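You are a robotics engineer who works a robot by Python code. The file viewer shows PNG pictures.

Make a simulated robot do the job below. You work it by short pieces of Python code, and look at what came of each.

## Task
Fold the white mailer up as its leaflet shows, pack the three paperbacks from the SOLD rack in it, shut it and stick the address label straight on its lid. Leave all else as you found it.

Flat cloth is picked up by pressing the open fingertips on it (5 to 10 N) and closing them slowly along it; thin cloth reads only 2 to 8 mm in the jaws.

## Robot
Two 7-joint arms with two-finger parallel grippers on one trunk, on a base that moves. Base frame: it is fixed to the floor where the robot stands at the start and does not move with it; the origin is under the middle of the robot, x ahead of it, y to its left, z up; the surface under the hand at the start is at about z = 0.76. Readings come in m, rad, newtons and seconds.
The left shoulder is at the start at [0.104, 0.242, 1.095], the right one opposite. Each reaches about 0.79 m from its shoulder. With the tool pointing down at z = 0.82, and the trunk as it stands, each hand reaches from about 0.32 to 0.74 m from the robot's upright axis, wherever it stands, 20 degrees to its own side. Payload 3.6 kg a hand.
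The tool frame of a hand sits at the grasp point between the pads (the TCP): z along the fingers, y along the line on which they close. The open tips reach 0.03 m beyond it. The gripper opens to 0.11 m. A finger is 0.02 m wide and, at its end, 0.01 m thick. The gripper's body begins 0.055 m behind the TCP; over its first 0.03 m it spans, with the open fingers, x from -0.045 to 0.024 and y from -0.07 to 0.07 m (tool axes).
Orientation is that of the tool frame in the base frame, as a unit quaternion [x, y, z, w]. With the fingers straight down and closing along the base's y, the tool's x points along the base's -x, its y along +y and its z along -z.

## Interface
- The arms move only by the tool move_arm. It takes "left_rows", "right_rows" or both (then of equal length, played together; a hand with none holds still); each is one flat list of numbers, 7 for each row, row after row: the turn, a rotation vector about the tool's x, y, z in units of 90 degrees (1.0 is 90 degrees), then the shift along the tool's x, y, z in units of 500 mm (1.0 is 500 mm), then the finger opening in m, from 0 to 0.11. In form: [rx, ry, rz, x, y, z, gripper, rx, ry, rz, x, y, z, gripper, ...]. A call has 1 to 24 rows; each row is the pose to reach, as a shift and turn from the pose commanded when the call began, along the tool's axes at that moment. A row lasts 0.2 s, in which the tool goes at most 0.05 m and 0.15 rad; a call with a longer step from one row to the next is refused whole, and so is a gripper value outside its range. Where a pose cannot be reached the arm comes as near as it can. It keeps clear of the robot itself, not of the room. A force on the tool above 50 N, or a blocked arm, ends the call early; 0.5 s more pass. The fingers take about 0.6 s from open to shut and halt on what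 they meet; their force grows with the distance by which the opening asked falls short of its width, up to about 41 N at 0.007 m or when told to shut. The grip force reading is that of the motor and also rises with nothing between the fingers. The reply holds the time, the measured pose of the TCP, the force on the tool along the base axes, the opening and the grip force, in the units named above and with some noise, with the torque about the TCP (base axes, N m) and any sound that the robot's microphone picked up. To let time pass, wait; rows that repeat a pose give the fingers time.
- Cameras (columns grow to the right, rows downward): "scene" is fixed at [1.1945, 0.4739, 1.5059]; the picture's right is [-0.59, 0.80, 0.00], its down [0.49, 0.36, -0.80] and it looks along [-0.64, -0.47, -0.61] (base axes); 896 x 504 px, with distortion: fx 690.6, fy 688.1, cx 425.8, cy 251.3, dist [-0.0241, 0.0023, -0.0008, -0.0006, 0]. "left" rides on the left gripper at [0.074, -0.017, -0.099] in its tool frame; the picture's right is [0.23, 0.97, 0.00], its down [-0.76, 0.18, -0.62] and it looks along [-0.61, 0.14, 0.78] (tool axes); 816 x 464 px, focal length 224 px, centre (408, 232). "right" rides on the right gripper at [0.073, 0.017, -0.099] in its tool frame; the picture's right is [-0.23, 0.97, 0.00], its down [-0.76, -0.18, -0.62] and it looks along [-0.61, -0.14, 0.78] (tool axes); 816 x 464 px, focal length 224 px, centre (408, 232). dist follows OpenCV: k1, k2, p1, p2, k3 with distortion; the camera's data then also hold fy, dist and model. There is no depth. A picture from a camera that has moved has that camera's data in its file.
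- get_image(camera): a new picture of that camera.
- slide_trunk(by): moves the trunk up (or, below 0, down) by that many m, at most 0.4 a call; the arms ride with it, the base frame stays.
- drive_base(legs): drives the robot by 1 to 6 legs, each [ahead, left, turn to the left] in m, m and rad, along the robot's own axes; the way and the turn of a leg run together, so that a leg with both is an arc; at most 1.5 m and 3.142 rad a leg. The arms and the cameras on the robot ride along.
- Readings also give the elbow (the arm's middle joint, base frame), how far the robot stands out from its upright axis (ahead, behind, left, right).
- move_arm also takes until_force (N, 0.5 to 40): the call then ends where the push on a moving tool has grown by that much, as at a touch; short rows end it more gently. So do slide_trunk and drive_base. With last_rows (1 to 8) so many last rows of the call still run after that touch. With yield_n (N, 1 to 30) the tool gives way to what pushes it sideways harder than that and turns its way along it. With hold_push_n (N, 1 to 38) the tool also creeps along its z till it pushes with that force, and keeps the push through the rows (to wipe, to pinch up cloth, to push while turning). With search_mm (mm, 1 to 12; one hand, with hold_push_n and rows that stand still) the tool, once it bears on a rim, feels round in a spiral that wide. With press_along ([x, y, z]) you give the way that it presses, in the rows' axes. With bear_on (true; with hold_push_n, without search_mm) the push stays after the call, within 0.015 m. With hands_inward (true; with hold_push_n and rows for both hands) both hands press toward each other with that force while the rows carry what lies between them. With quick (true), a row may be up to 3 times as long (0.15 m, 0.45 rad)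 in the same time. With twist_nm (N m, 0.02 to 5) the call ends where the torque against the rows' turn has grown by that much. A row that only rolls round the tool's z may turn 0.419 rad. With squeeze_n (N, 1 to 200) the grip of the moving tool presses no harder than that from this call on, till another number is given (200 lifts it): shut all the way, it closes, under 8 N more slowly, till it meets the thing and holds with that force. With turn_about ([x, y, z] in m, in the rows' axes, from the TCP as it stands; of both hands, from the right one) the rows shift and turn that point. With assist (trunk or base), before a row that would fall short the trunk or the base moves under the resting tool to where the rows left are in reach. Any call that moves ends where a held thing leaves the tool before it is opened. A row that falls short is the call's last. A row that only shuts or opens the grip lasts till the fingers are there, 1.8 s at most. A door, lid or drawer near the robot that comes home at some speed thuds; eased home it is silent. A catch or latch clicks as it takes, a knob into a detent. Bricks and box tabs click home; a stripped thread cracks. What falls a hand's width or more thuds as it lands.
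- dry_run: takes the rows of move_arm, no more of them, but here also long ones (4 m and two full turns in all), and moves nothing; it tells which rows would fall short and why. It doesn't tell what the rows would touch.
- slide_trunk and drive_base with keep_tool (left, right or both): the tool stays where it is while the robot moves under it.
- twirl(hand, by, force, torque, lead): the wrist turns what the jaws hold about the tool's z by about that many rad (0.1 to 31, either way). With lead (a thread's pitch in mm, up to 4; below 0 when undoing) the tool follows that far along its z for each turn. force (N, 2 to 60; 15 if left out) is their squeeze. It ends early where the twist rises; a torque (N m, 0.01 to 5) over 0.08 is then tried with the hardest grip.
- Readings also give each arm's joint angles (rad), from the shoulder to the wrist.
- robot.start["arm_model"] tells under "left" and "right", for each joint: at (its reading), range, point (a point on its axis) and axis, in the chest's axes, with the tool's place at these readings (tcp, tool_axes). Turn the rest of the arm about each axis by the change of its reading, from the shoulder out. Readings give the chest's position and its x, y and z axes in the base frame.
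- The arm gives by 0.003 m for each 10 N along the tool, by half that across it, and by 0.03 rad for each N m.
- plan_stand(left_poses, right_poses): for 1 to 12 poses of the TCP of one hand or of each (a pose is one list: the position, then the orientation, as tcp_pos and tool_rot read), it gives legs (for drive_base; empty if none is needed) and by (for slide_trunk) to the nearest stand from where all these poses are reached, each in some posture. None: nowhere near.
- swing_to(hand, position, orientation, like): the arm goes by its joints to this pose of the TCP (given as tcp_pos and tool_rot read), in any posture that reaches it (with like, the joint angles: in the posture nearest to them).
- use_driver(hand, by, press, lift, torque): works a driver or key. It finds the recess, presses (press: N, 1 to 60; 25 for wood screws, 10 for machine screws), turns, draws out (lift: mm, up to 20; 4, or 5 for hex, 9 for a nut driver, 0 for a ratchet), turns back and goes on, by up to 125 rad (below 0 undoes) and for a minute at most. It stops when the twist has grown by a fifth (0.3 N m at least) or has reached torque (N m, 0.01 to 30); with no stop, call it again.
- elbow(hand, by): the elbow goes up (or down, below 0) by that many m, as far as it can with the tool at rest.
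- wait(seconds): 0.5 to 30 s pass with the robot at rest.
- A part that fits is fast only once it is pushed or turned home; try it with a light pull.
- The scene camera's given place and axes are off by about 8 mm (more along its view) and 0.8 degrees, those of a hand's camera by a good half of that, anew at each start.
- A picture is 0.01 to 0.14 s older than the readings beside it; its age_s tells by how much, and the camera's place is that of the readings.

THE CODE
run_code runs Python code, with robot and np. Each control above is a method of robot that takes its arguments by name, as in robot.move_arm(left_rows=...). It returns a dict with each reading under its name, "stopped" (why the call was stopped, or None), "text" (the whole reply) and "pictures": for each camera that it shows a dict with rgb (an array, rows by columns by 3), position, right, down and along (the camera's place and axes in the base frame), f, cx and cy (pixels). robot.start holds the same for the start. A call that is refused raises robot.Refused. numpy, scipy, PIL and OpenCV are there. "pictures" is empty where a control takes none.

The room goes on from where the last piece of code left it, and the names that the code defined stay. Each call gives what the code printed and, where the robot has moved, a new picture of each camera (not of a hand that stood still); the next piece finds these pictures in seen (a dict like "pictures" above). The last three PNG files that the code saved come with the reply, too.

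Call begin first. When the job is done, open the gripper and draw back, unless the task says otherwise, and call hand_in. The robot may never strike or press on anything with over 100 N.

Request:
begin()

```text
The code runs in /workdir/runs/start0.
time_s: 0.0
left_tcp_pos: [0.3104, 0.3978, 1.0223]
left_tool_rot: [0.0, 1.0, 0.001, 0.0]
left_force: [-0.5, -0.8, -0.5]
left_ft_torque: [-0.03, 0.0, -0.02]
left_grip_width: 0.1097
left_gripper_force: 0.0
left_joint angles: [0.621, 2.405, -0.38, 2.361, 2.62, -1.358, 0.7]
left_elbow: [0.0479, 0.4607, 1.3115]
right_tcp_pos: [0.2862, 0.0022, 1.0758]
right_tool_rot: [0.0, 1.0, 0.001, -0.002]
right_force: [0.6, 0.9, -0.3]
right_ft_torque: [0.01, -0.03, 0.05]
right_grip_width: 0.1099
right_gripper_force: 0.1
right_joint angles: [2.121, 0.131, -1.197, 2.107, -1.847, 2.173, -1.822]
right_elbow: [0.3984, -0.2549, 1.2023]
trunk travel left (down, up): [-0.213, 0.55]
robot x, y, heading: [0.0012, -0.0021, 0.002]
stands out: [0.474, 0.277, 0.534, 0.328]
chest position: [0.0853, -0.0001, 1.1008]
chest axes: [[0.9716, 0.0, -0.2366], [0.0, 1.0, -0.0002], [0.2366, 0.0002, 0.9716]]
at 0 s; pictures: scene, right, left
```

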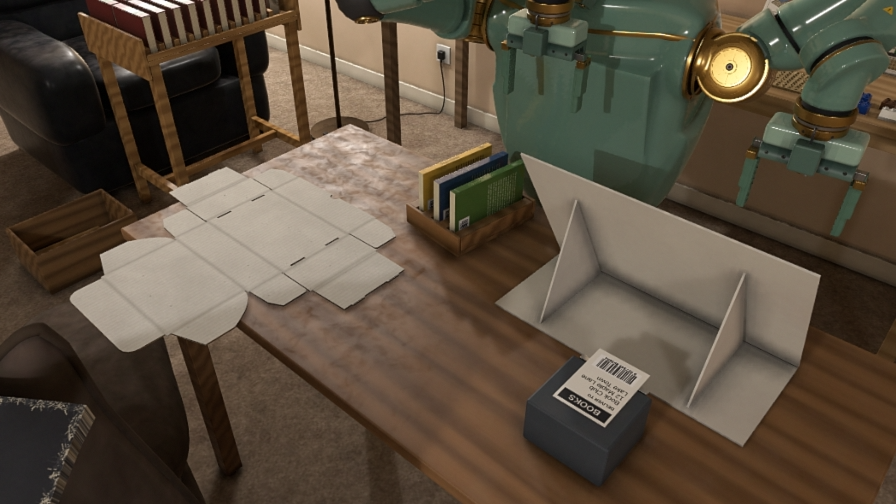

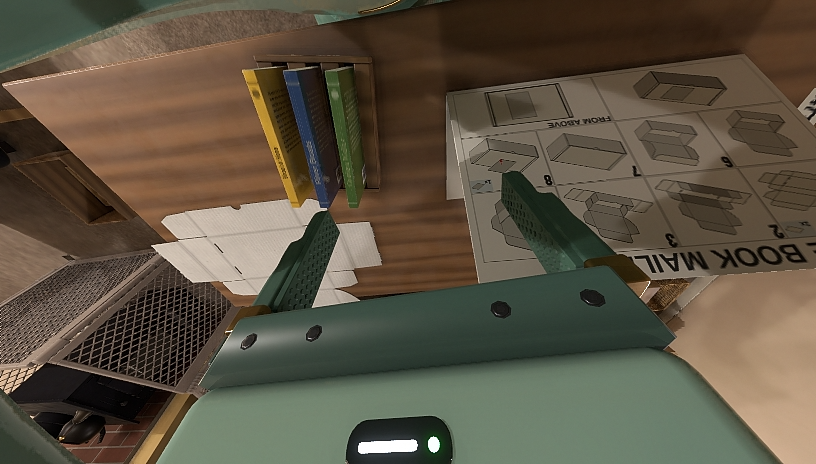

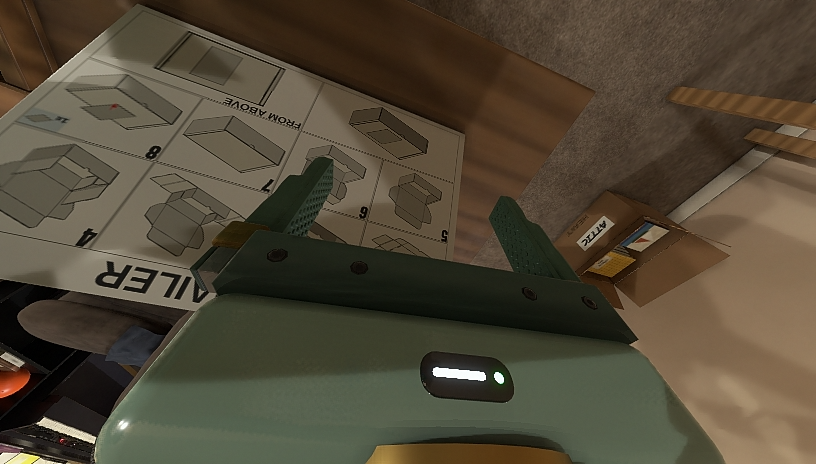

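```python
import numpy as np, cv2, json, time
from PIL import Image
print(robot.start.keys())
print(robot.start['arm_model'])
for k,v in robot.start['pictures'].items():
    print(k, {a:(b if a!='rgb' else b.shape) for a,b in v.items()})
P=robot.start['pictures']
Image.fromarray(P['scene']['rgb']).resize((1792,1008),Image.LANCZOS).save('s.png')
Image.fromarray(P['right']['rgb']).rotate(180).resize((1632,928),Image.LANCZOS).save('r.png')
Image.fromarray(P['left']['rgb']).rotate(180).resize((1632,928),Image.LANCZOS).save('l.png')
print(dir(robot))
```

```text
dict_keys(['stopped', 'text', 'time_s', 'left_tcp_pos', 'left_tool_rot', 'left_force', 'left_ft_torque', 'left_grip_width', 'left_gripper_force', 'left_joint angles', 'left_elbow', 'right_tcp_pos', 'right_tool_rot', 'right_force', 'right_ft_torque', 'right_grip_width', 'right_gripper_force', 'right_joint angles', 'right_elbow', 'trunk travel left (down, up)', 'robot x, y, heading', 'stands out', 'chest position', 'chest axes', 'pictures', 'arm_model'])
{'left': {'at': [0.62099, 2.40576, -0.38135, 2.36178, 2.62009, -1.35734, 0.69918], 'range': [[-1.15192, 2.96706], [-0.40143, 2.56563], [-2.56563, 2.56563], [0.03491, 2.51327], [-2.86234, 2.86234], [-2.86234, 2.86234], [-3.00197, 3.00197]], 'point': [[0.0194, 0.1735, 0.0002], [0.0194, 0.2415, 0.0002], [-0.021, 0.3043, 0.0566], [-0.089, 0.4589, 0.1981], [0.0074, 0.4523, 0.1998], [0.1915, 0.3969, 0.1624], [0.2045, 0.3969, 0.1089]], 'axis': [[0.0, -1.0, -0.0002], [0.813, -0.0001, 0.5823], [0.4316, -0.6711, -0.6028], [0.0602, 0.6881, -0.7231], [-0.9398, 0.2832, 0.1913], [-0.6603, -0.6632, 0.3523], [-0.2379, -0.0014, 0.9713]], 'slides': [False, False, False, False, False, False, False], 'tcp': [0.2367, 0.3971, -0.0222], 'tool_axes': [[-0.9713, 0.0004, -0.2379], [0.0001, 1.0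, 0.0014], [0.2379, 0.0014, -0.9713]]}, 'right': {'at': [2.12075, 0.13142, -1.1973, 2.10731, -1.84673, 2.17293, -1.82247], 'range': [[-1.15192, 2.96706], [-0.40143, 2.56563], [-2.56563, 2.56563], [0.03491, 2.51327], [-2.86234, 2.86234], [-2.86234, 2.86234], [-3.00197, 3.00197]], 'point': [[0.0194, -0.1739, 0.0001], [0.0194, -0.2419, 0.0001], [0.0985, -0.2542, 0.0487], [0.2805, -0.2559, 0.1728], [0.2537, -0.1662, 0.1967], [0.1546, 0.0023, 0.2079], [0.1675, 0.0024, 0.1545]], 'axis': [[0.0, -1.0, -0.0002], [0.5231, 0.0002, -0.8523], [0.8449, -0.1312, 0.5185], [-0.5278, -0.3618, 0.7685], [-0.5065, 0.8604, 0.0573], [-0.6969, 0.2166, -0.6837], [0.2359, 0.0007, -0.9718]], 'slides': [False, False, False, False, False, False, False], 'tcp': [0.1994, 0.0025, 0.0233], 'tool_axes': [[-0.9718, 0.0007, -0.2359], [0.0006, 1.0, 0.0008], [0.2359, 0.0007, -0.9718]]}}
scene {'position': array([1.1945, 0.4739, 1.5059]), 'right': array([-0.5938,  0.8046,  0.    ]), 'down': array([ 0.4879,  0.3601, -0.7952]), 'along': array([-0.6398, -0.4722, -0.6064]), 'f': 690.6, 'cx': 425.8, 'cy': 251.3, 'fy': 688.1, 'dist': array([-0.0241,  0.0023, -0.0008, -0.0006,  0.    ]), 'model': 'radial', 'age_s': 0.102, 'rgb': (504, 896, 3)}
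right {'position': array([0.2125, 0.0186, 1.1749]), 'right': array([2.270e-01, 9.739e-01, 2.000e-04]), 'down': array([ 0.762 , -0.1779,  0.6227]), 'along': array([ 0.6064, -0.1412, -0.7824]), 'f': 224.4, 'cx': 408.0, 'cy': 232.0, 'age_s': 0.102, 'rgb': (464, 816, 3)}
left {'position': array([0.2373, 0.3802, 1.1188]), 'right': array([-2.266e-01,  9.740e-01,  5.000e-04]), 'down': array([0.7609, 0.1767, 0.6243]), 'along': array([ 0.6079,  0.1419, -0.7812]), 'f': 224.4, 'cx': 408.0, 'cy': 232.0, 'age_s': 0.12, 'rgb': (464, 816, 3)}
['Refused', '__class__', '__delattr__', '__dict__', '__dir__', '__doc__', '__eq__', '__firstlineno__', '__format__', '__ge__', '__getattr__', '__getattribute__', '__getstate__', '__gt__', '__hash__', '__init__', '__init_subclass__', '__le__', '__lt__', '__module__', '__ne__', '__new__', '__reduce__', '__reduce_ex__', '__repr__', '__setattr__', '__sizeof__', '__static_attributes__', '__str__', '__subclasshook__', '__weakref__', '_answer', '_n', 'start']
at 0 s; pictures: s.png, r.png, l.png
```

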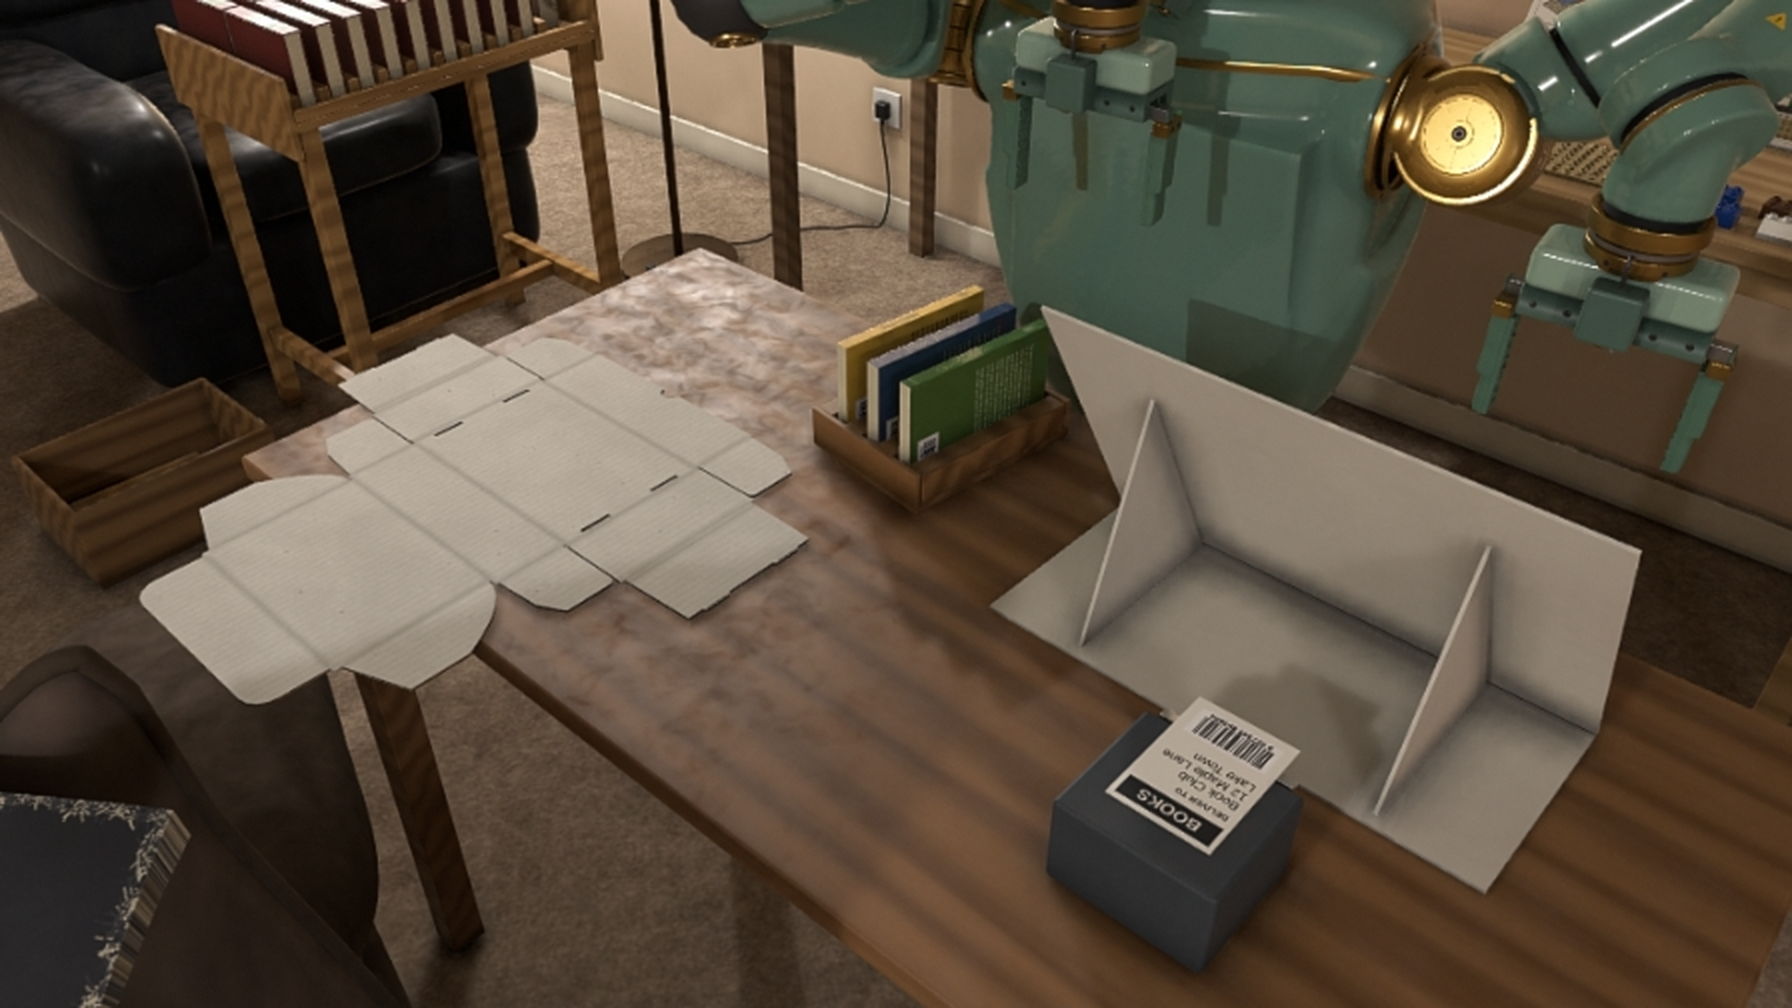

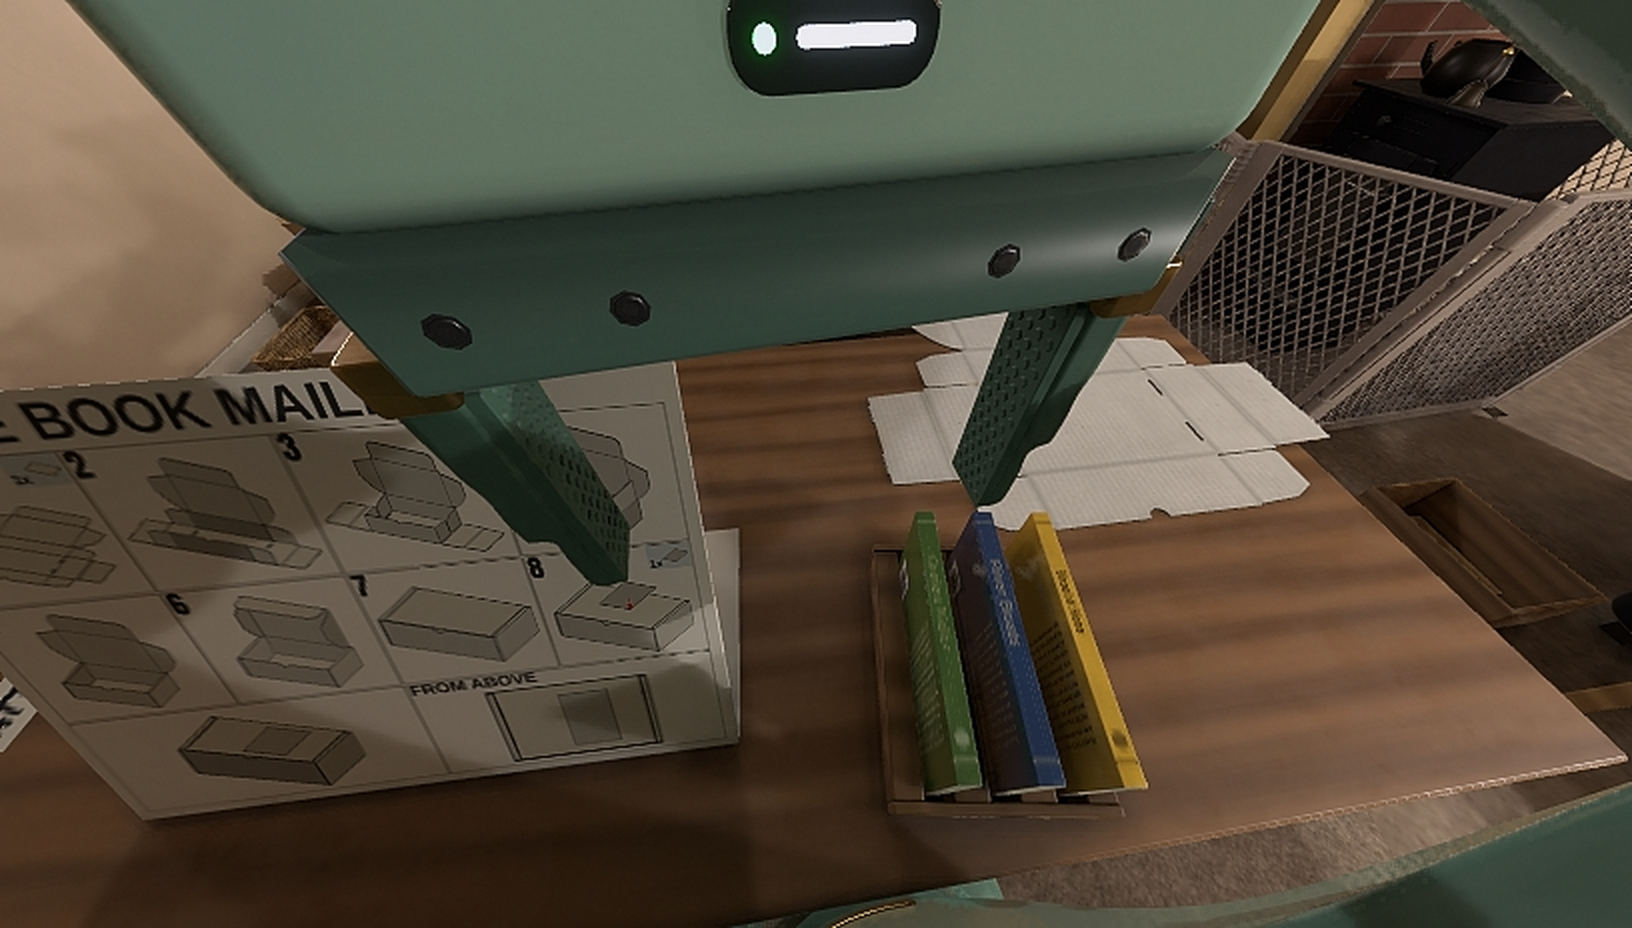

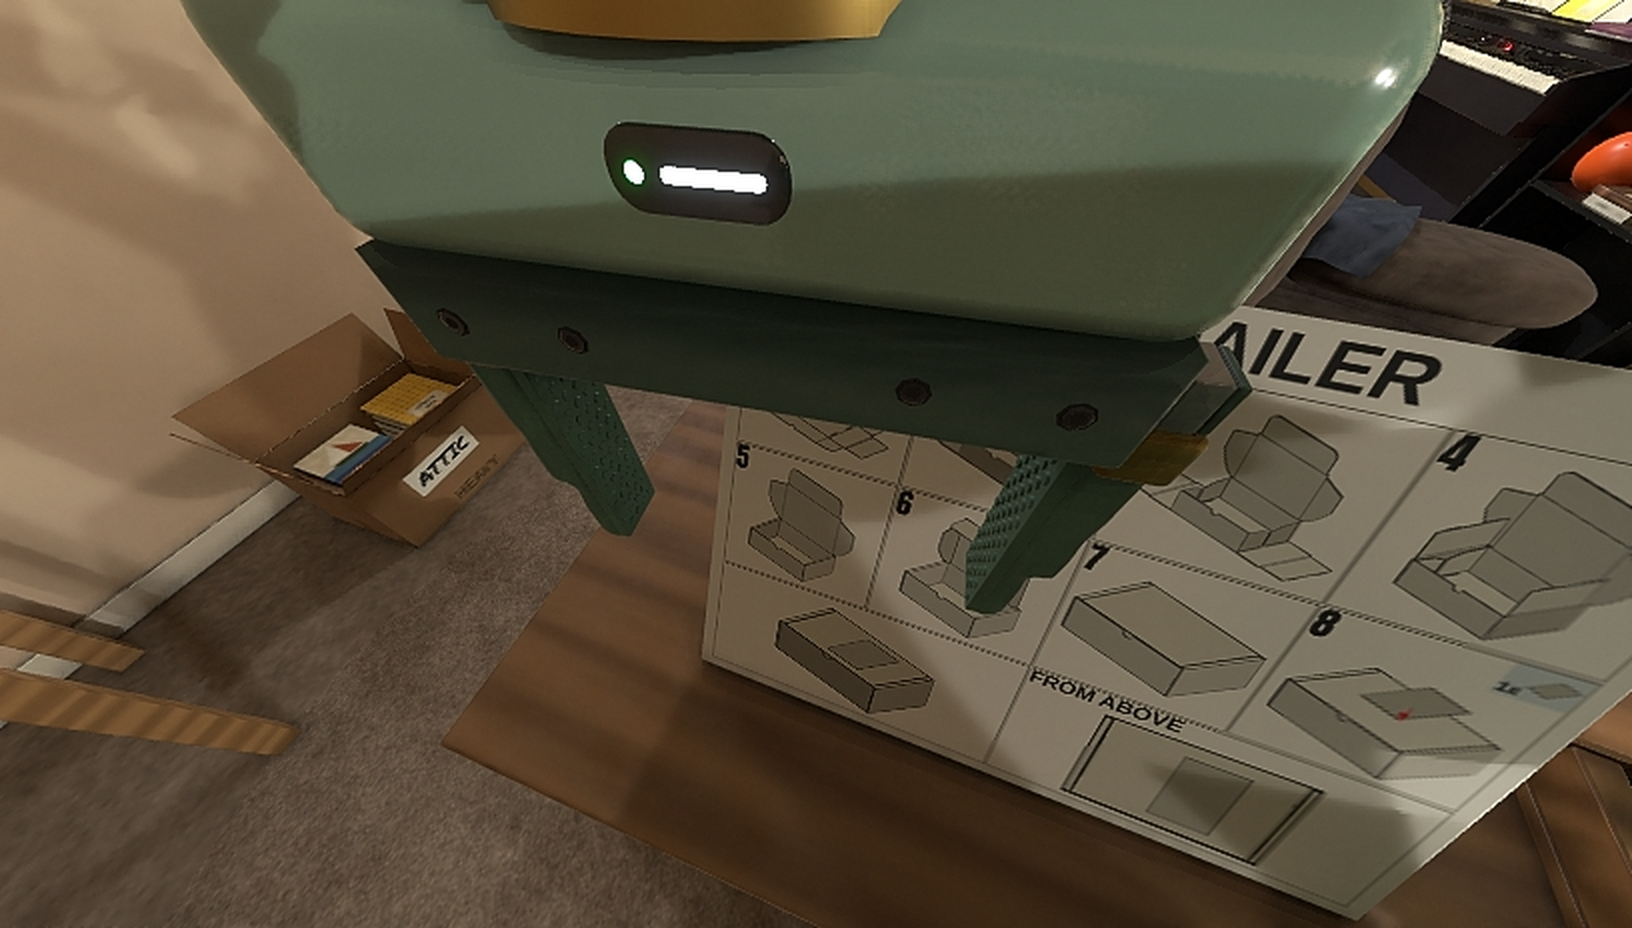

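```python
lib = r'''
import numpy as np, cv2, json, time, os
from PIL import Image
from scipy.spatial.transform import Rotation as Rot, Slerp
np.set_printoptions(precision=4, suppress=True, linewidth=160)
A=lambda *a: np.array(a,float)
def unit(v):
    v=np.array(v,float); return v/np.linalg.norm(v)
def camR(c):
    return np.stack([c['right'],c['down'],c['along']],1)
def Kmat(c):
    return np.array([[c['f'],0,c['cx']],[0,c.get('fy',c['f']),c['cy']],[0,0,1.]])
def proj(c,P):
    P=np.atleast_2d(np.array(P,float))
    q=(P-c['position'])@camR(c)
    z=np.where(q[:,2]>1e-4,q[:,2],np.nan)
    x=q[:,0]/z; y=q[:,1]/z
    if 'dist' in c:
        k1,k2,p1,p2,k3=c['dist']; r2=x*x+y*y
        d=1+k1*r2+k2*r2*r2+k3*r2**3
        x,y=x*d+2*p1*x*y+p2*(r2+2*x*x), y*d+p1*(r2+2*y*y)+2*p2*x*y
    return np.stack([c['f']*x+c['cx'],c.get('fy',c['f'])*y+c['cy']],1)
def ray(c,uv):
    uv=np.array(uv,float).reshape(1,1,2)
    n=cv2.undistortPoints(uv,Kmat(c),np.array(c.get('dist',np.zeros(5)),float)).ravel()
    return unit(camR(c)@A(n[0],n[1],1))
def onplane(c,uv,p0,n):
    d=ray(c,uv); n=np.array(n,float)
    t=((np.array(p0)-c['position'])@n)/(d@n); return c['position']+t*d
def onz(c,uv,z): return onplane(c,uv,A(0,0,z),A(0,0,1))
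def tri(obs):
    M=np.zeros((3,3)); b=np.zeros(3)
    for c,uv in obs:
        d=ray(c,uv); Q=np.eye(3)-np.outer(d,d); M+=Q; b+=Q@c['position']
    p=np.linalg.solve(M,b)
    return p,[np.round(proj(c,p)[0]-np.array(uv),1) for c,uv in obs]
def rect(c,o,eu,ev,w,h,res=0.0005,gain=1.0):
    # picture of a plane: o top-left corner, eu to the right, ev downward
    nu=int(round(w/res)); nv=int(round(h/res))
    U,V=np.meshgrid(np.arange(nu)*res,np.arange(nv)*res)
    Pw=np.array(o)+U[...,None]*np.array(eu)+V[...,None]*np.array(ev)
    uv=np.nan_to_num(proj(c,Pw.reshape(-1,3)),nan=-10).reshape(nv,nu,2).astype(np.float32)
    im=cv2.remap(c['rgb'],uv[...,0],uv[...,1],cv2.INTER_CUBIC)
    return np.clip(im.astype(float)*gain,0,255).astype(np.uint8)
def top(c,x0,x1,y0,y1,z,res=0.0005,grid=0.05,gain=1.0):
    # seen from above: x up, y to the left
    im=rect(c,A(x1,y1,z),A(0,-1,0),A(-1,0,0),y1-y0,x1-x0,res,gain).copy()
    if grid:
        for x in np.arange(np.ceil(x0/grid-1e-6)*grid,x1+1e-6,grid):
            v=int(round((x1-x)/res))
            cv2.putText(im,'%.2f'%x,(2,v-2),0,0.45,(0,255,255),1)
            for y in np.arange(np.ceil(y0/grid-1e-6)*grid,y1+1e-6,grid):
                u=int(round((y1-y)/res)); cv2.drawMarker(im,(u,v),(0,255,255),cv2.MARKER_CROSS,7,1)
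        for y in np.arange(np.ceil(y0/grid-1e-6)*grid,y1+1e-6,grid):
            u=int(round((y1-y)/res)); cv2.putText(im,'%.2f'%y,(u+2,12),0,0.45,(0,255,255),1)
    return im
def save(im,name): Image.fromarray(im).save(name)
def crop(c,u0,v0,u1,v1,s=4,gain=1.0,grid=20,flip=False):
    im=c['rgb'] if isinstance(c,dict) else c
    U,V=np.meshgrid(u0+np.arange(int((u1-u0)*s))/s,v0+np.arange(int((v1-v0)*s))/s)
    if flip: U=u0+u1-U; V=v0+v1-V
    im=cv2.remap(im,U.astype(np.float32),V.astype(np.float32),cv2.INTER_CUBIC)
    im=np.clip(im.astype(float)*gain,0,255).astype(np.uint8)
    if grid:
        for u in range(int(np.ceil(u0/grid)*grid),int(u1),grid):
            x=int((u1-u if flip else u-u0)*s); cv2.line(im,(x,0),(x,8),(0,255,255),1); cv2.putText(im,str(u),(x+2,18),0,0.4,(0,255,255),1)
        for v in range(int(np.ceil(v0/grid)*grid),int(v1),grid):
            y=int((v1-v if flip else v-v0)*s); cv2.line(im,(0,y),(8,y),(0,255,255),1); cv2.putText(im,str(v),(10,y+4),0,0.4,(0,255,255),1)
    return im
def RZ(d): return Rot.from_euler('z',d,degrees=True).as_matrix()
def RY(d): return Rot.from_euler('y',d,degrees=True).as_matrix()
def RX(d): return Rot.from_euler('x',d,degrees=True).as_matrix()
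def RA(ax,d): return Rot.from_rotvec(unit(ax)*np.radians(d)).as_matrix()
DOWN=np.diag([-1.,1,-1])
def Rzy(z,y):
    z=unit(z); y=np.array(y,float); y=unit(y-z*(y@z)); return np.stack([np.cross(y,z),y,z],1)
def Rzx(z,x):
    z=unit(z); x=np.array(x,float); x=unit(x-z*(x@z)); return np.stack([x,np.cross(z,x),z],1)
def quat(R): return Rot.from_matrix(R).as_quat()
'''
open('lib0.py','w').write(lib); exec(lib)
P=robot.start['pictures']; sc0=P['scene']
for n,uv in dict(tabNR=(349,124),tabFR=(122,230),tabF=(462,504),tabN=(896,362),stand1=(496,302),stand2=(743,445),stand3=(799,367),rackA=(459,256),rackB=(408,221),rackC=(534,215),blkA=(599,486),blkB=(524,435),blkC=(644,431)).items():
    print(n,onz(sc0,uv,0.76))
save(top(sc0,0.2,1.0,-0.75,0.7,0.76,0.001,0.05),'t.png')
```

```text
tabNR [ 0.1159 -0.5468  0.76  ]
tabFR [ 0.6911 -0.6013  0.76  ]
tabF [0.7873 0.2277 0.76  ]
tabN [0.2121 0.6174 0.76  ]
stand1 [0.4495 0.0659 0.76  ]
stand2 [0.4988 0.4763 0.76  ]
stand3 [0.3085 0.5017 0.76  ]
rackA [ 0.3838 -0.0516  0.76  ]
rackB [ 0.3512 -0.1903  0.76  ]
rackC [ 0.1919 -0.0085  0.76  ]
blkA [0.6666 0.3502 0.76  ]
blkB [0.6539 0.2363 0.76  ]
blkC [0.5537 0.3622 0.76  ]
at 0 s; pictures: t.png
```

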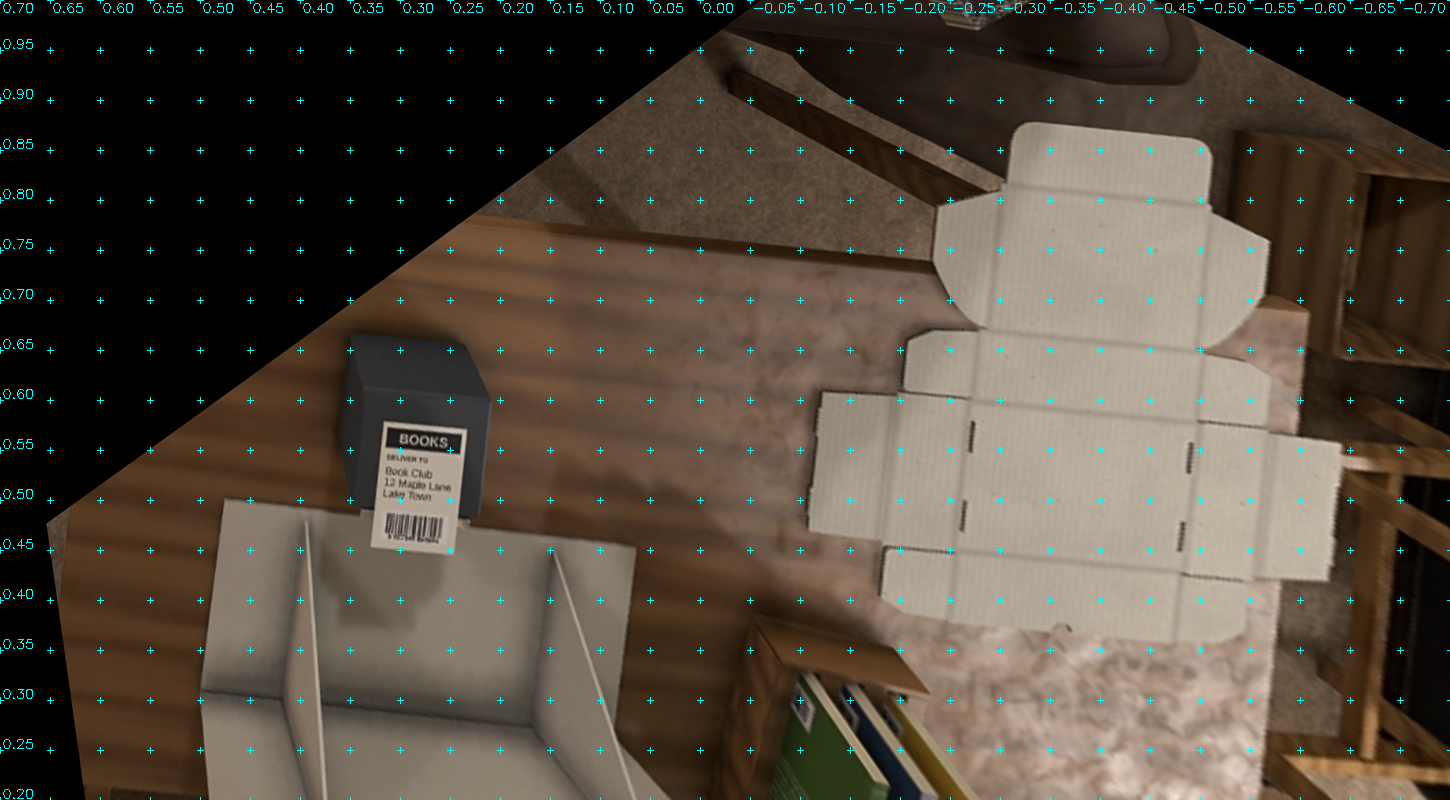

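```python
r0=P['right']; l0=P['left']
pt,e=tri([(sc0,(521,153)),(r0,(477.5,283))]); print(pt,e)
pb,e=tri([(l0,(138,5)),(r0,(446,92))]); print(pb,e)
pl,e=tri([(l0,(464,134)),(r0,(745,55))]); print(pl,e)
print(onz(r0,(446,92),0.76),onz(r0,(745,55),0.76),onz(l0,(464,134),0.76),onz(l0,(138,5),0.76))
eu=unit(pb-pl); ev=unit(pb-pt); ev=unit(ev-eu*(ev@eu)); print(eu,ev,np.linalg.norm(pb-pl),np.linalg.norm(pb-pt))
W=np.linalg.norm(pb-pl); H=np.linalg.norm(pb-pt)
o=pt-eu*W
save(rect(r0,o-0.01*eu-0.01*ev,eu,ev,W+0.02,H+0.02,0.0003,1.6),'a.png')
save(rect(l0,o-0.01*eu-0.01*ev,eu,ev,W+0.02,H+0.02,0.0003,1.6),'b.png')
```

```text
[0.4124 0.0559 1.0195] [array([-6.2, -2.4]), array([ 7.7, -4.8])]
[0.2697 0.0673 0.7537] [array([0.9, 4.2]), array([-0.1, -2.8])]
[0.316  0.4818 0.7707] [array([-1.7,  4.3]), array([ 2.5, -5.6])]
[0.2725 0.0663 0.76  ] [0.3253 0.4949 0.76  ] [0.3119 0.485  0.76  ] [0.2654 0.0733 0.76  ]
[-0.111  -0.993  -0.0408] [-0.4676  0.0884 -0.8795] 0.4174238029863044 0.30191693115351304
at 0 s; pictures: a.png, b.png
```

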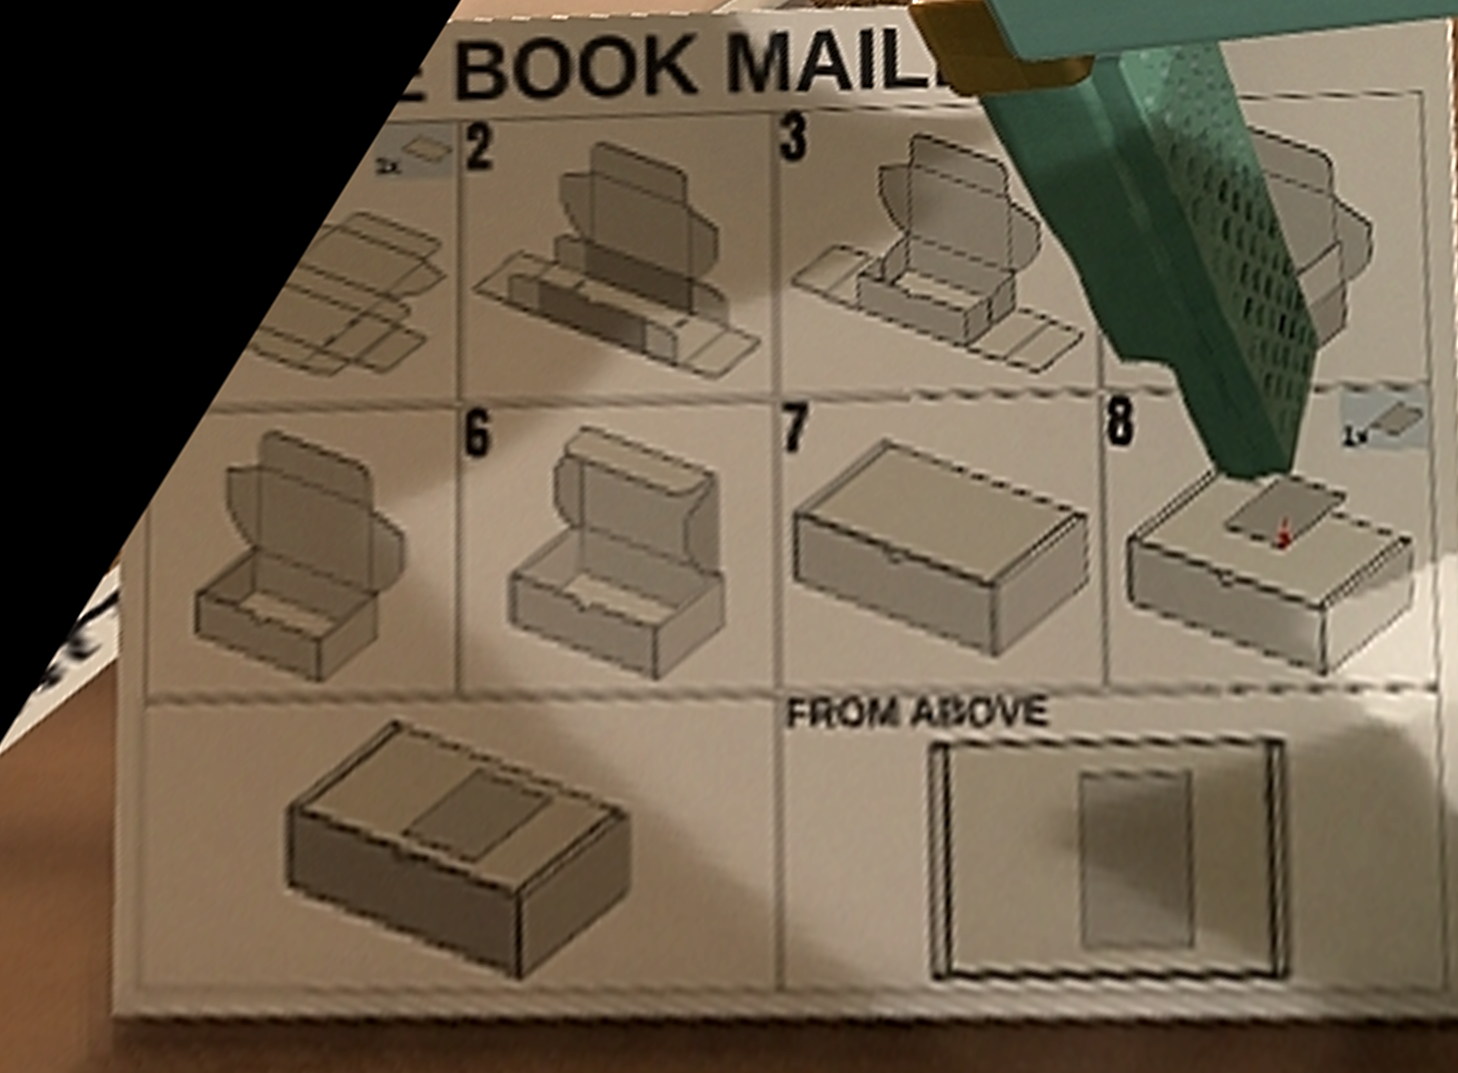

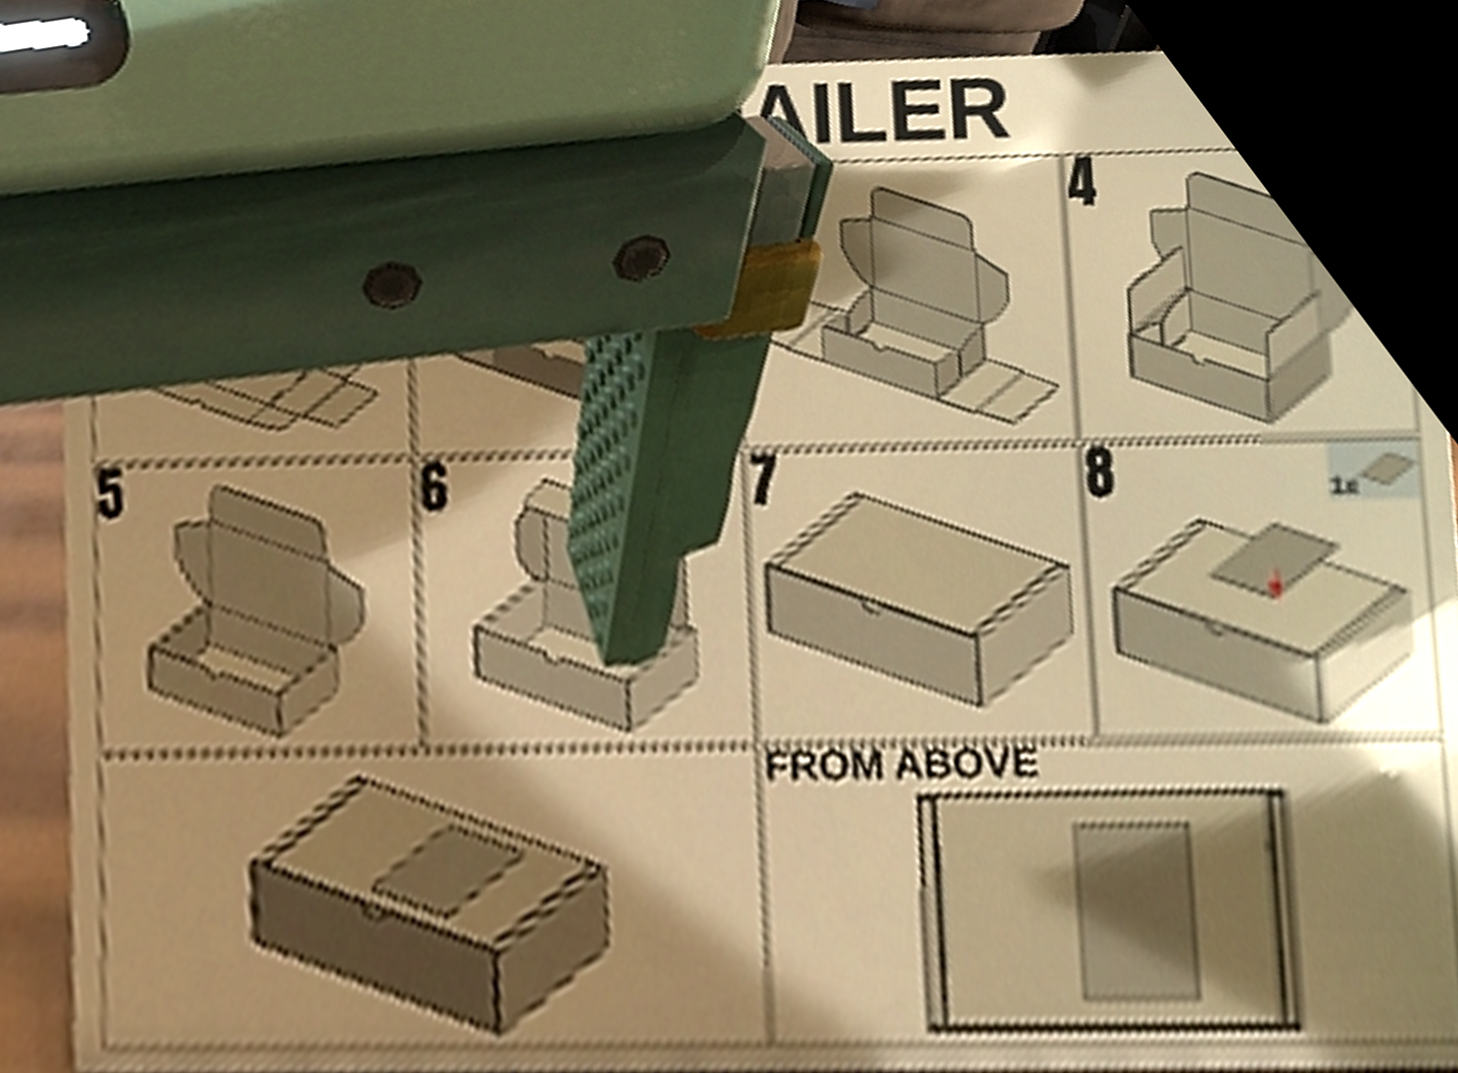

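```python
lib1 = r'''
class St: pass
if 'S' not in globals():
    S=St(); S.r=robot.start; S.cmd={}; S.g={'left':0.11,'right':0.11}; S.log=[]; S.pics={}
def meas(h,r=None):
    r=r or S.r
    return np.array(r[h+'_tcp_pos'],float), Rot.from_quat(r[h+'_tool_rot']).as_matrix()
def sync(h=None):
    for k in ([h] if h else ['left','right']): S.cmd[k]=meas(k)
def upd(r):
    S.r=r
    return r
def brief(r=None,hands=('left','right')):
    r=r or S.r
    for h in hands:
        p,R=meas(h,r)
        print(h[0].upper(),'p',p,'z',np.round(R[:,2],3),'y',np.round(R[:,1],3),'F',r[h+'_force'],'w',r[h+'_grip_width'],'gf',r[h+'_gripper_force'])
    ex=[l for l in r['text'].split('\n') if not l.startswith(('left_','right_','time_s','trunk travel','robot x','stands out','chest '))]
    if r.get('stopped') or ex: print('  stopped:',r.get('stopped'),'|',' / '.join(ex))
def W_(p=None,R=None,g=None,n=None): return dict(p=p,R=R,g=g,n=n)
def fill(h,wps):
    p,R=S.cmd[h]; g=S.g[h]; out=[(p,R,g,None)]
    for w in wps:
        if not isinstance(w,dict): w=W_(*w)
        p=np.array(w['p'],float) if w['p'] is not None else p
        R=w['R'] if w['R'] is not None else R
        g=w['g'] if w['g'] is not None else g
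        out.append((p,R,g,w['n']))
    return out
def nsteps(a,b,lin,ang):
    d=np.linalg.norm(b[0]-a[0]); t=Rot.from_matrix(a[1].T@b[1]).magnitude()
    return max(1,int(np.ceil(d/lin-1e-6)),int(np.ceil(t/ang-1e-6)),b[3] or 1)
def interp(a,b,n):
    rv=Rot.from_matrix(a[1].T@b[1]).as_rotvec()
    return [(a[0]+(b[0]-a[0])*k/n, a[1]@Rot.from_rotvec(rv*k/n).as_matrix(), a[2]+(b[2]-a[2])*k/n) for k in range(1,n+1)]
def torows(base,seq):
    p0,R0=base; rows=[]
    for p,R,g in seq:
        rows+=list(Rot.from_matrix(R0.T@R).as_rotvec()/(np.pi/2))+list(R0.T@(p-p0)/0.5)+[float(np.clip(g,0,0.11))]
    return [float(x) for x in rows]
def plan(left=None,right=None,lin=0.04,ang=0.13):
    F={h:fill(h,w) for h,w in (('left',left),('right',right)) if w is not None}
    m=max(len(f) for f in F.values())
    for h in F:
        while len(F[h])<m: F[h].append(F[h][-1][:3]+(None,))
    seq={h:[] for h in F}
    for i in range(m-1):
        n=max(nsteps(F[h][i],F[h][i+1],lin,ang) for h in F)
        for h in F: seq[h]+=interp(F[h][i],F[h][i+1],n)
    return seq
def dry(left=None,right=None,lin=0.04,ang=0.13):
    seq=plan(left,right,lin,ang); N=len(next(iter(seq.values())))
    idx=sorted(set(np.round(np.linspace(0,N-1,min(N,24))).astype(int)))
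    r=robot.dry_run(**{h+'_rows':torows(S.cmd[h],[seq[h][i] for i in idx]) for h in seq})
    print('dry:',r['text']); return r
def go(left=None,right=None,lin=0.04,ang=0.13,quiet=False,chunk=24,**kw):
    seq=plan(left,right,lin,ang); N=len(next(iter(seq.values())))
    for i in range(0,N,chunk):
        args={h+'_rows':torows(S.cmd[h],seq[h][i:i+chunk]) for h in seq}
        r=upd(robot.move_arm(**args,**kw))
        bad=bool(r.get('stopped'))
        for h in seq:
            p,R,g=seq[h][i:i+chunk][-1]; S.g[h]=g
            pm,Rm=meas(h); f=np.linalg.norm(r[h+'_force'])
            e=np.linalg.norm(pm-p); ea=Rot.from_matrix(Rm.T@R).magnitude()
            if bad or 'hold_push_n' in kw or 'yield_n' in kw: S.cmd[h]=(pm,Rm)
            elif e>0.006+0.0004*f or ea>0.06:
                print('!! %s off by %.4f m %.3f rad'%(h,e,ea)); S.cmd[h]=(pm,Rm); bad=True
            else: S.cmd[h]=(p,R)
        if bad: break
    S.bad=bad
    if not quiet or bad: brief(r,tuple(seq))
    return r
def mv(h,p=None,R=None,g=None,n=None,**kw): return go(**{h:[W_(p,R,g,n)]},**kw)
def path(h,wps,**kw): return go(**{h:wps},**kw)
def pic(cam,name=None):
    r=robot.get_image(camera=cam); c=r['pictures'][cam]
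    if name: S.pics[name]=c
    return c
def swing(h,p,R,like=None):
    kw=dict(hand=h,position=[float(x) for x in p],orientation=[float(x) for x in quat(R)])
    if like is not None: kw['like']=[float(x) for x in like]
    r=upd(robot.swing_to(**kw)); sync(h); brief(r,(h,)); return r
def joints():
    for h in ('left','right'): print(h,S.r[h+'_joint angles'],'elbow',S.r[h+'_elbow'])
    print('base',S.r['robot x, y, heading'],'chest',S.r['chest position'],'travel',S.r['trunk travel left (down, up)'],'out',S.r['stands out'])
'''
open('lib1.py','w').write(lib1); exec(lib1); sync()
for n,uv in dict(crate=(52,292),crate2=(135,245),trolleyleg=(145,200),trolleyleg2=(305,142),leg=(230,472),lamp=(340,128),post=(394,145),post2=(461,127)).items(): print(n,onz(sc0,uv,0))
dry(right=[W_(A(0.40,-0.36,1.05),DOWN)])
```

```text
crate [ 0.533 -1.573  0.   ]
crate2 [ 0.2061 -1.5754  0.    ]
trolleyleg [-0.0003 -1.8036  0.    ]
trolleyleg2 [-0.7299 -1.6289  0.    ]
leg [ 0.6473 -0.5476  0.    ]
lamp [-0.927  -1.5934  0.    ]
post [-0.9477 -1.2854  0.    ]
post2 [-1.2734 -1.1412  0.    ]
dry: right hand would fall short: row 10 (row 10: joint 1, 7 at its end (1 is at the shoulder); short by 0.021 m and 0.0 rad; another posture of the arm reaches the last pose; with assist the robot looks for a place from which the rows are in reach)
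at 0 s; pictures: scene
```

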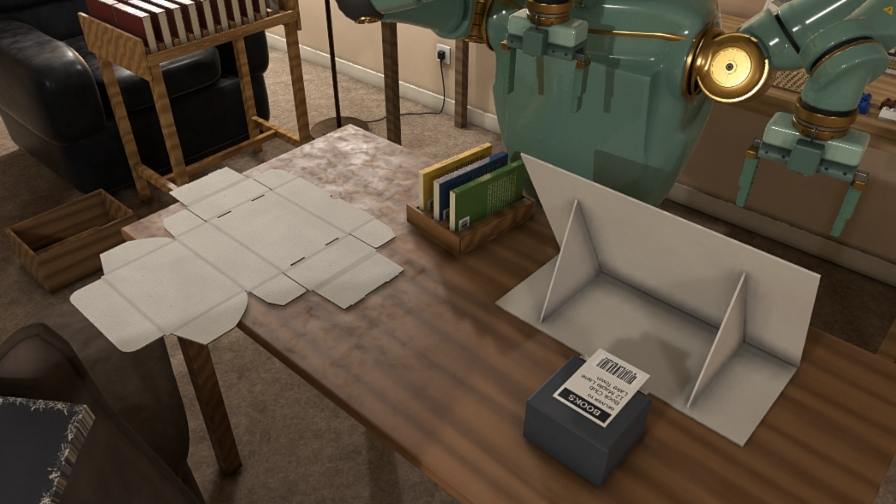

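```python
lib2 = r'''
AM=robot.start['arm_model']
def _rot(a,t):
    x,y,z=a; c=np.cos(t); s=np.sin(t); C=1-c
    return np.array([[c+x*x*C,x*y*C-z*s,x*z*C+y*s],[y*x*C+z*s,c+y*y*C,y*z*C-x*s],[z*x*C-y*s,z*y*C+x*s,c+z*z*C]])
AMN={h:dict(at=np.array(m['at']),rng=np.array(m['range']),pt=np.array(m['point']),ax=np.array([unit(a) for a in m['axis']]),tcp=np.array(m['tcp']),R=Rot.from_matrix(np.array(m['tool_axes']).T).as_matrix()) for h,m in AM.items()}
def chest(r=None):
    r=r or S.r
    return np.array(r['chest position']), Rot.from_matrix(np.array(r['chest axes']).T).as_matrix()
def fk(h,q,ch=None):
    m=AMN[h]; t,R=ch or chest(); pts=[]; axs=[]
    for i in range(7):
        pts.append(R@m['pt'][i]+t); axs.append(R@m['ax'][i])
        Ri=_rot(m['ax'][i],q[i]-m['at'][i]); ti=m['pt'][i]-Ri@m['pt'][i]
        t=R@ti+t; R=R@Ri
    return R@m['tcp']+t, R@m['R'], np.array(pts), np.array(axs)
def _logR(R):
    v=np.array([R[2,1]-R[1,2],R[0,2]-R[2,0],R[1,0]-R[0,1]])/2; s=np.linalg.norm(v); c=(np.trace(R)-1)/2
    if s<1e-6: return v if c>0 else Rot.from_matrix(R).as_rotvec()
    return v/s*np.arctan2(s,c)
def ik(h,p,R,q0,ch=None,it=80,center=0.0):
    m=AMN[h]; q=np.array(q0,float); lo=m['rng'][:,0]+0.02; hi=m['rng'][:,1]-0.02; ch=ch or chest()
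    for k in range(it):
        pf,Rf,pts,axs=fk(h,q,ch)
        e=np.r_[p-pf,0.3*_logR(R@Rf.T)]
        if np.linalg.norm(e)<3e-4 and (center==0 or k>12): break
        J=np.r_[np.cross(axs,pf-pts).T,0.3*axs.T]
        w=np.ones(7)
        for _ in range(2):
            Jw=J*w
            Ji=Jw.T@np.linalg.inv(Jw@Jw.T+4e-4*np.eye(6)); dq=Ji@e
            if center and k<12:
                u=(q-(lo+hi)/2)/((hi-lo)/2); z=-center*u**5*w
                dq=dq+z-np.linalg.pinv(Jw)@(Jw@z)
            st=((q<=lo)&(dq<0))|((q>=hi)&(dq>0))
            if not st.any(): break
            w[st]=0
        n=np.abs(dq).max()
        if n>0.4: dq*=0.4/n
        q=np.clip(q+dq,lo,hi)
    pf,Rf,pts,axs=fk(h,q,ch)
    return q,np.linalg.norm(np.r_[p-pf,0.3*_logR(R@Rf.T)])
def margin(h,q):
    r=AMN[h]['rng']; return np.minimum(q-r[:,0],r[:,1]-q).min()
def postures(h,p,R,n=40,ch=None,show=True,seed=0):
    rg=np.random.default_rng(seed); r=AMN[h]['rng']; out=[]
    for i in range(n):
        q,e=ik(h,p,R,rg.uniform(r[:,0],r[:,1]),ch,it=50)
        if e<2e-3:
            for _ in range(3): q,e=ik(h,p,R,q,ch,center=0.3)
            if e<2e-3 and all(np.abs(q-o).max()>0.35 for o in out): out.append(q)
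    out.sort(key=lambda q:-margin(h,q))
    if show:
        for q in out[:8]: print(np.round(q,2),'margin %.2f'%margin(h,q),'elbow',np.round(fk(h,q,ch)[2][3],2))
    return out
def qnow(h): return np.array(S.r[h+'_joint angles'])
def track(h,poses,q0=None,ch=None,center=0.1):
    q=qnow(h) if q0 is None else q0; worst=0; mm=9; qs=[]
    for ps in poses:
        q,e=ik(h,ps[0],ps[1],q,ch,center=center); worst=max(worst,e); mm=min(mm,margin(h,q)); qs.append(q)
    return worst,mm,qs
'''
open('lib2.py','w').write(lib2); exec(lib2)
print(fk('right',qnow('right'))[:3])
print(fk('left',qnow('left'))[:3])
o=postures('right',A(0.40,-0.36,1.05),DOWN)
print()
o=postures('right',A(0.50,-0.30,0.85),DOWN)
print()
o=postures('left',A(0.50,0.10,0.85),DOWN)
```

```text
(array([0.2845, 0.0025, 1.0764]), array([[-1.    ,  0.001 , -0.0003],
       [ 0.001 ,  1.    ,  0.0008],
       [ 0.0003,  0.0008, -1.    ]]), array([[ 0.1042, -0.174 ,  1.0963],
       [ 0.1042, -0.242 ,  1.0964],
       [ 0.1925, -0.2543,  1.1249],
       [ 0.3987, -0.2558,  1.2025],
       [ 0.3783, -0.1662,  1.232 ],
       [ 0.2846,  0.0023,  1.2663],
       [ 0.2845,  0.0024,  1.2114]]))
(array([0.3104, 0.397 , 1.0234]), array([[-1.    ,  0.0006,  0.0024],
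       [ 0.0006,  1.    ,  0.0014],
       [-0.0024,  0.0014, -1.    ]]), array([[0.1042, 0.1734, 1.0964],
       [0.1042, 0.2414, 1.0964],
       [0.0783, 0.3043, 1.1607],
       [0.0458, 0.459 , 1.3141],
       [0.1398, 0.4523, 1.2931],
       [0.3099, 0.3968, 1.2135],
       [0.31  , 0.3968, 1.1584]]))
[ 0.11  2.08  0.35  2.1   2.66 -1.78  1.18] margin 0.21 elbow [ 0.15 -0.51  1.25]
[ 2.41  1.33 -1.73  2.1   2.79 -2.36  1.69] margin 0.07 elbow [ 0.19 -0.54  1.15]
[-1.06  1.81  1.78  2.1  -2.26  2.51  2.98] margin 0.02 elbow [ 0.2  -0.54  1.13]
[ 2.08  1.33 -1.37  2.1  -2.26  2.51  2.98] margin 0.02 elbow [ 0.2  -0.54  1.13]
[ 2.95 -0.38  2.37  2.1  -2.14 -1.26 -0.67] margin 0.02 elbow [ 0.25 -0.14  1.36]
[ 2.95 -0.38  2.37  2.1   0.31  1.26  1.77] margin 0.02 elbow [ 0.25 -0.14  1.36]

[ 1.52  1.02 -1.38  1.87  2.02 -1.9   1.44] margin 0.64 elbow [ 0.28 -0.49  1.05]
[-0.82  2.31  0.67  1.87  2.12 -1.19  1.14] margin 0.26 elbow [ 0.31 -0.46  1.19]
[ 1.96  1.   -1.95  1.87 -2.03  1.56 -2.75] margin 0.25 elbow [ 0.29 -0.49  1.11]
[-0.77  2.35  0.59  1.87 -1.6   1.12 -2.65] margin 0.21 elbow [ 0.31 -0.45  1.2 ]

[ 1.7   0.5  -1.61  1.78  2.03 -1.81  1.85] margin 0.74 elbow [0.39 0.37 1.06]
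[ 1.94  0.46 -1.92  1.78 -1.95  1.5  -2.29] margin 0.65 elbow [0.39 0.36 1.13]
at 0 s; pictures: none, as the robot has not moved
```

```python
r=mv('right',A(0.40,-0.27,1.07),DOWN)
joints()
c=pic('right','m1')
save(top(c,0.25,0.85,-0.72,0.0,0.762,0.0005,0.05),'t.png')
```

```text
R p [ 0.3984 -0.2669  1.0702] z [-0.002  0.004 -1.   ] y [-0.002  1.     0.004] F [0.8, 0.2, -0.5] w 0.1099 gf 0.0
  stopped: None | right joints allow a turn about the tool's z of: [6.109, -0.175]
left [0.62, 2.405, -0.379, 2.361, 2.621, -1.358, 0.7] elbow [0.0479, 0.4607, 1.3115]
right [2.264, 1.089, -1.504, 2.149, -1.977, 2.321, -2.869] elbow [0.2566, -0.5039, 1.1709]
base [0.0012, -0.0021, 0.002] chest [0.0853, -0.0002, 1.1008] travel [-0.213, 0.55] out [0.453, 0.277, 0.534, 0.57]
at 2 s; pictures: scene, right, t.png
```

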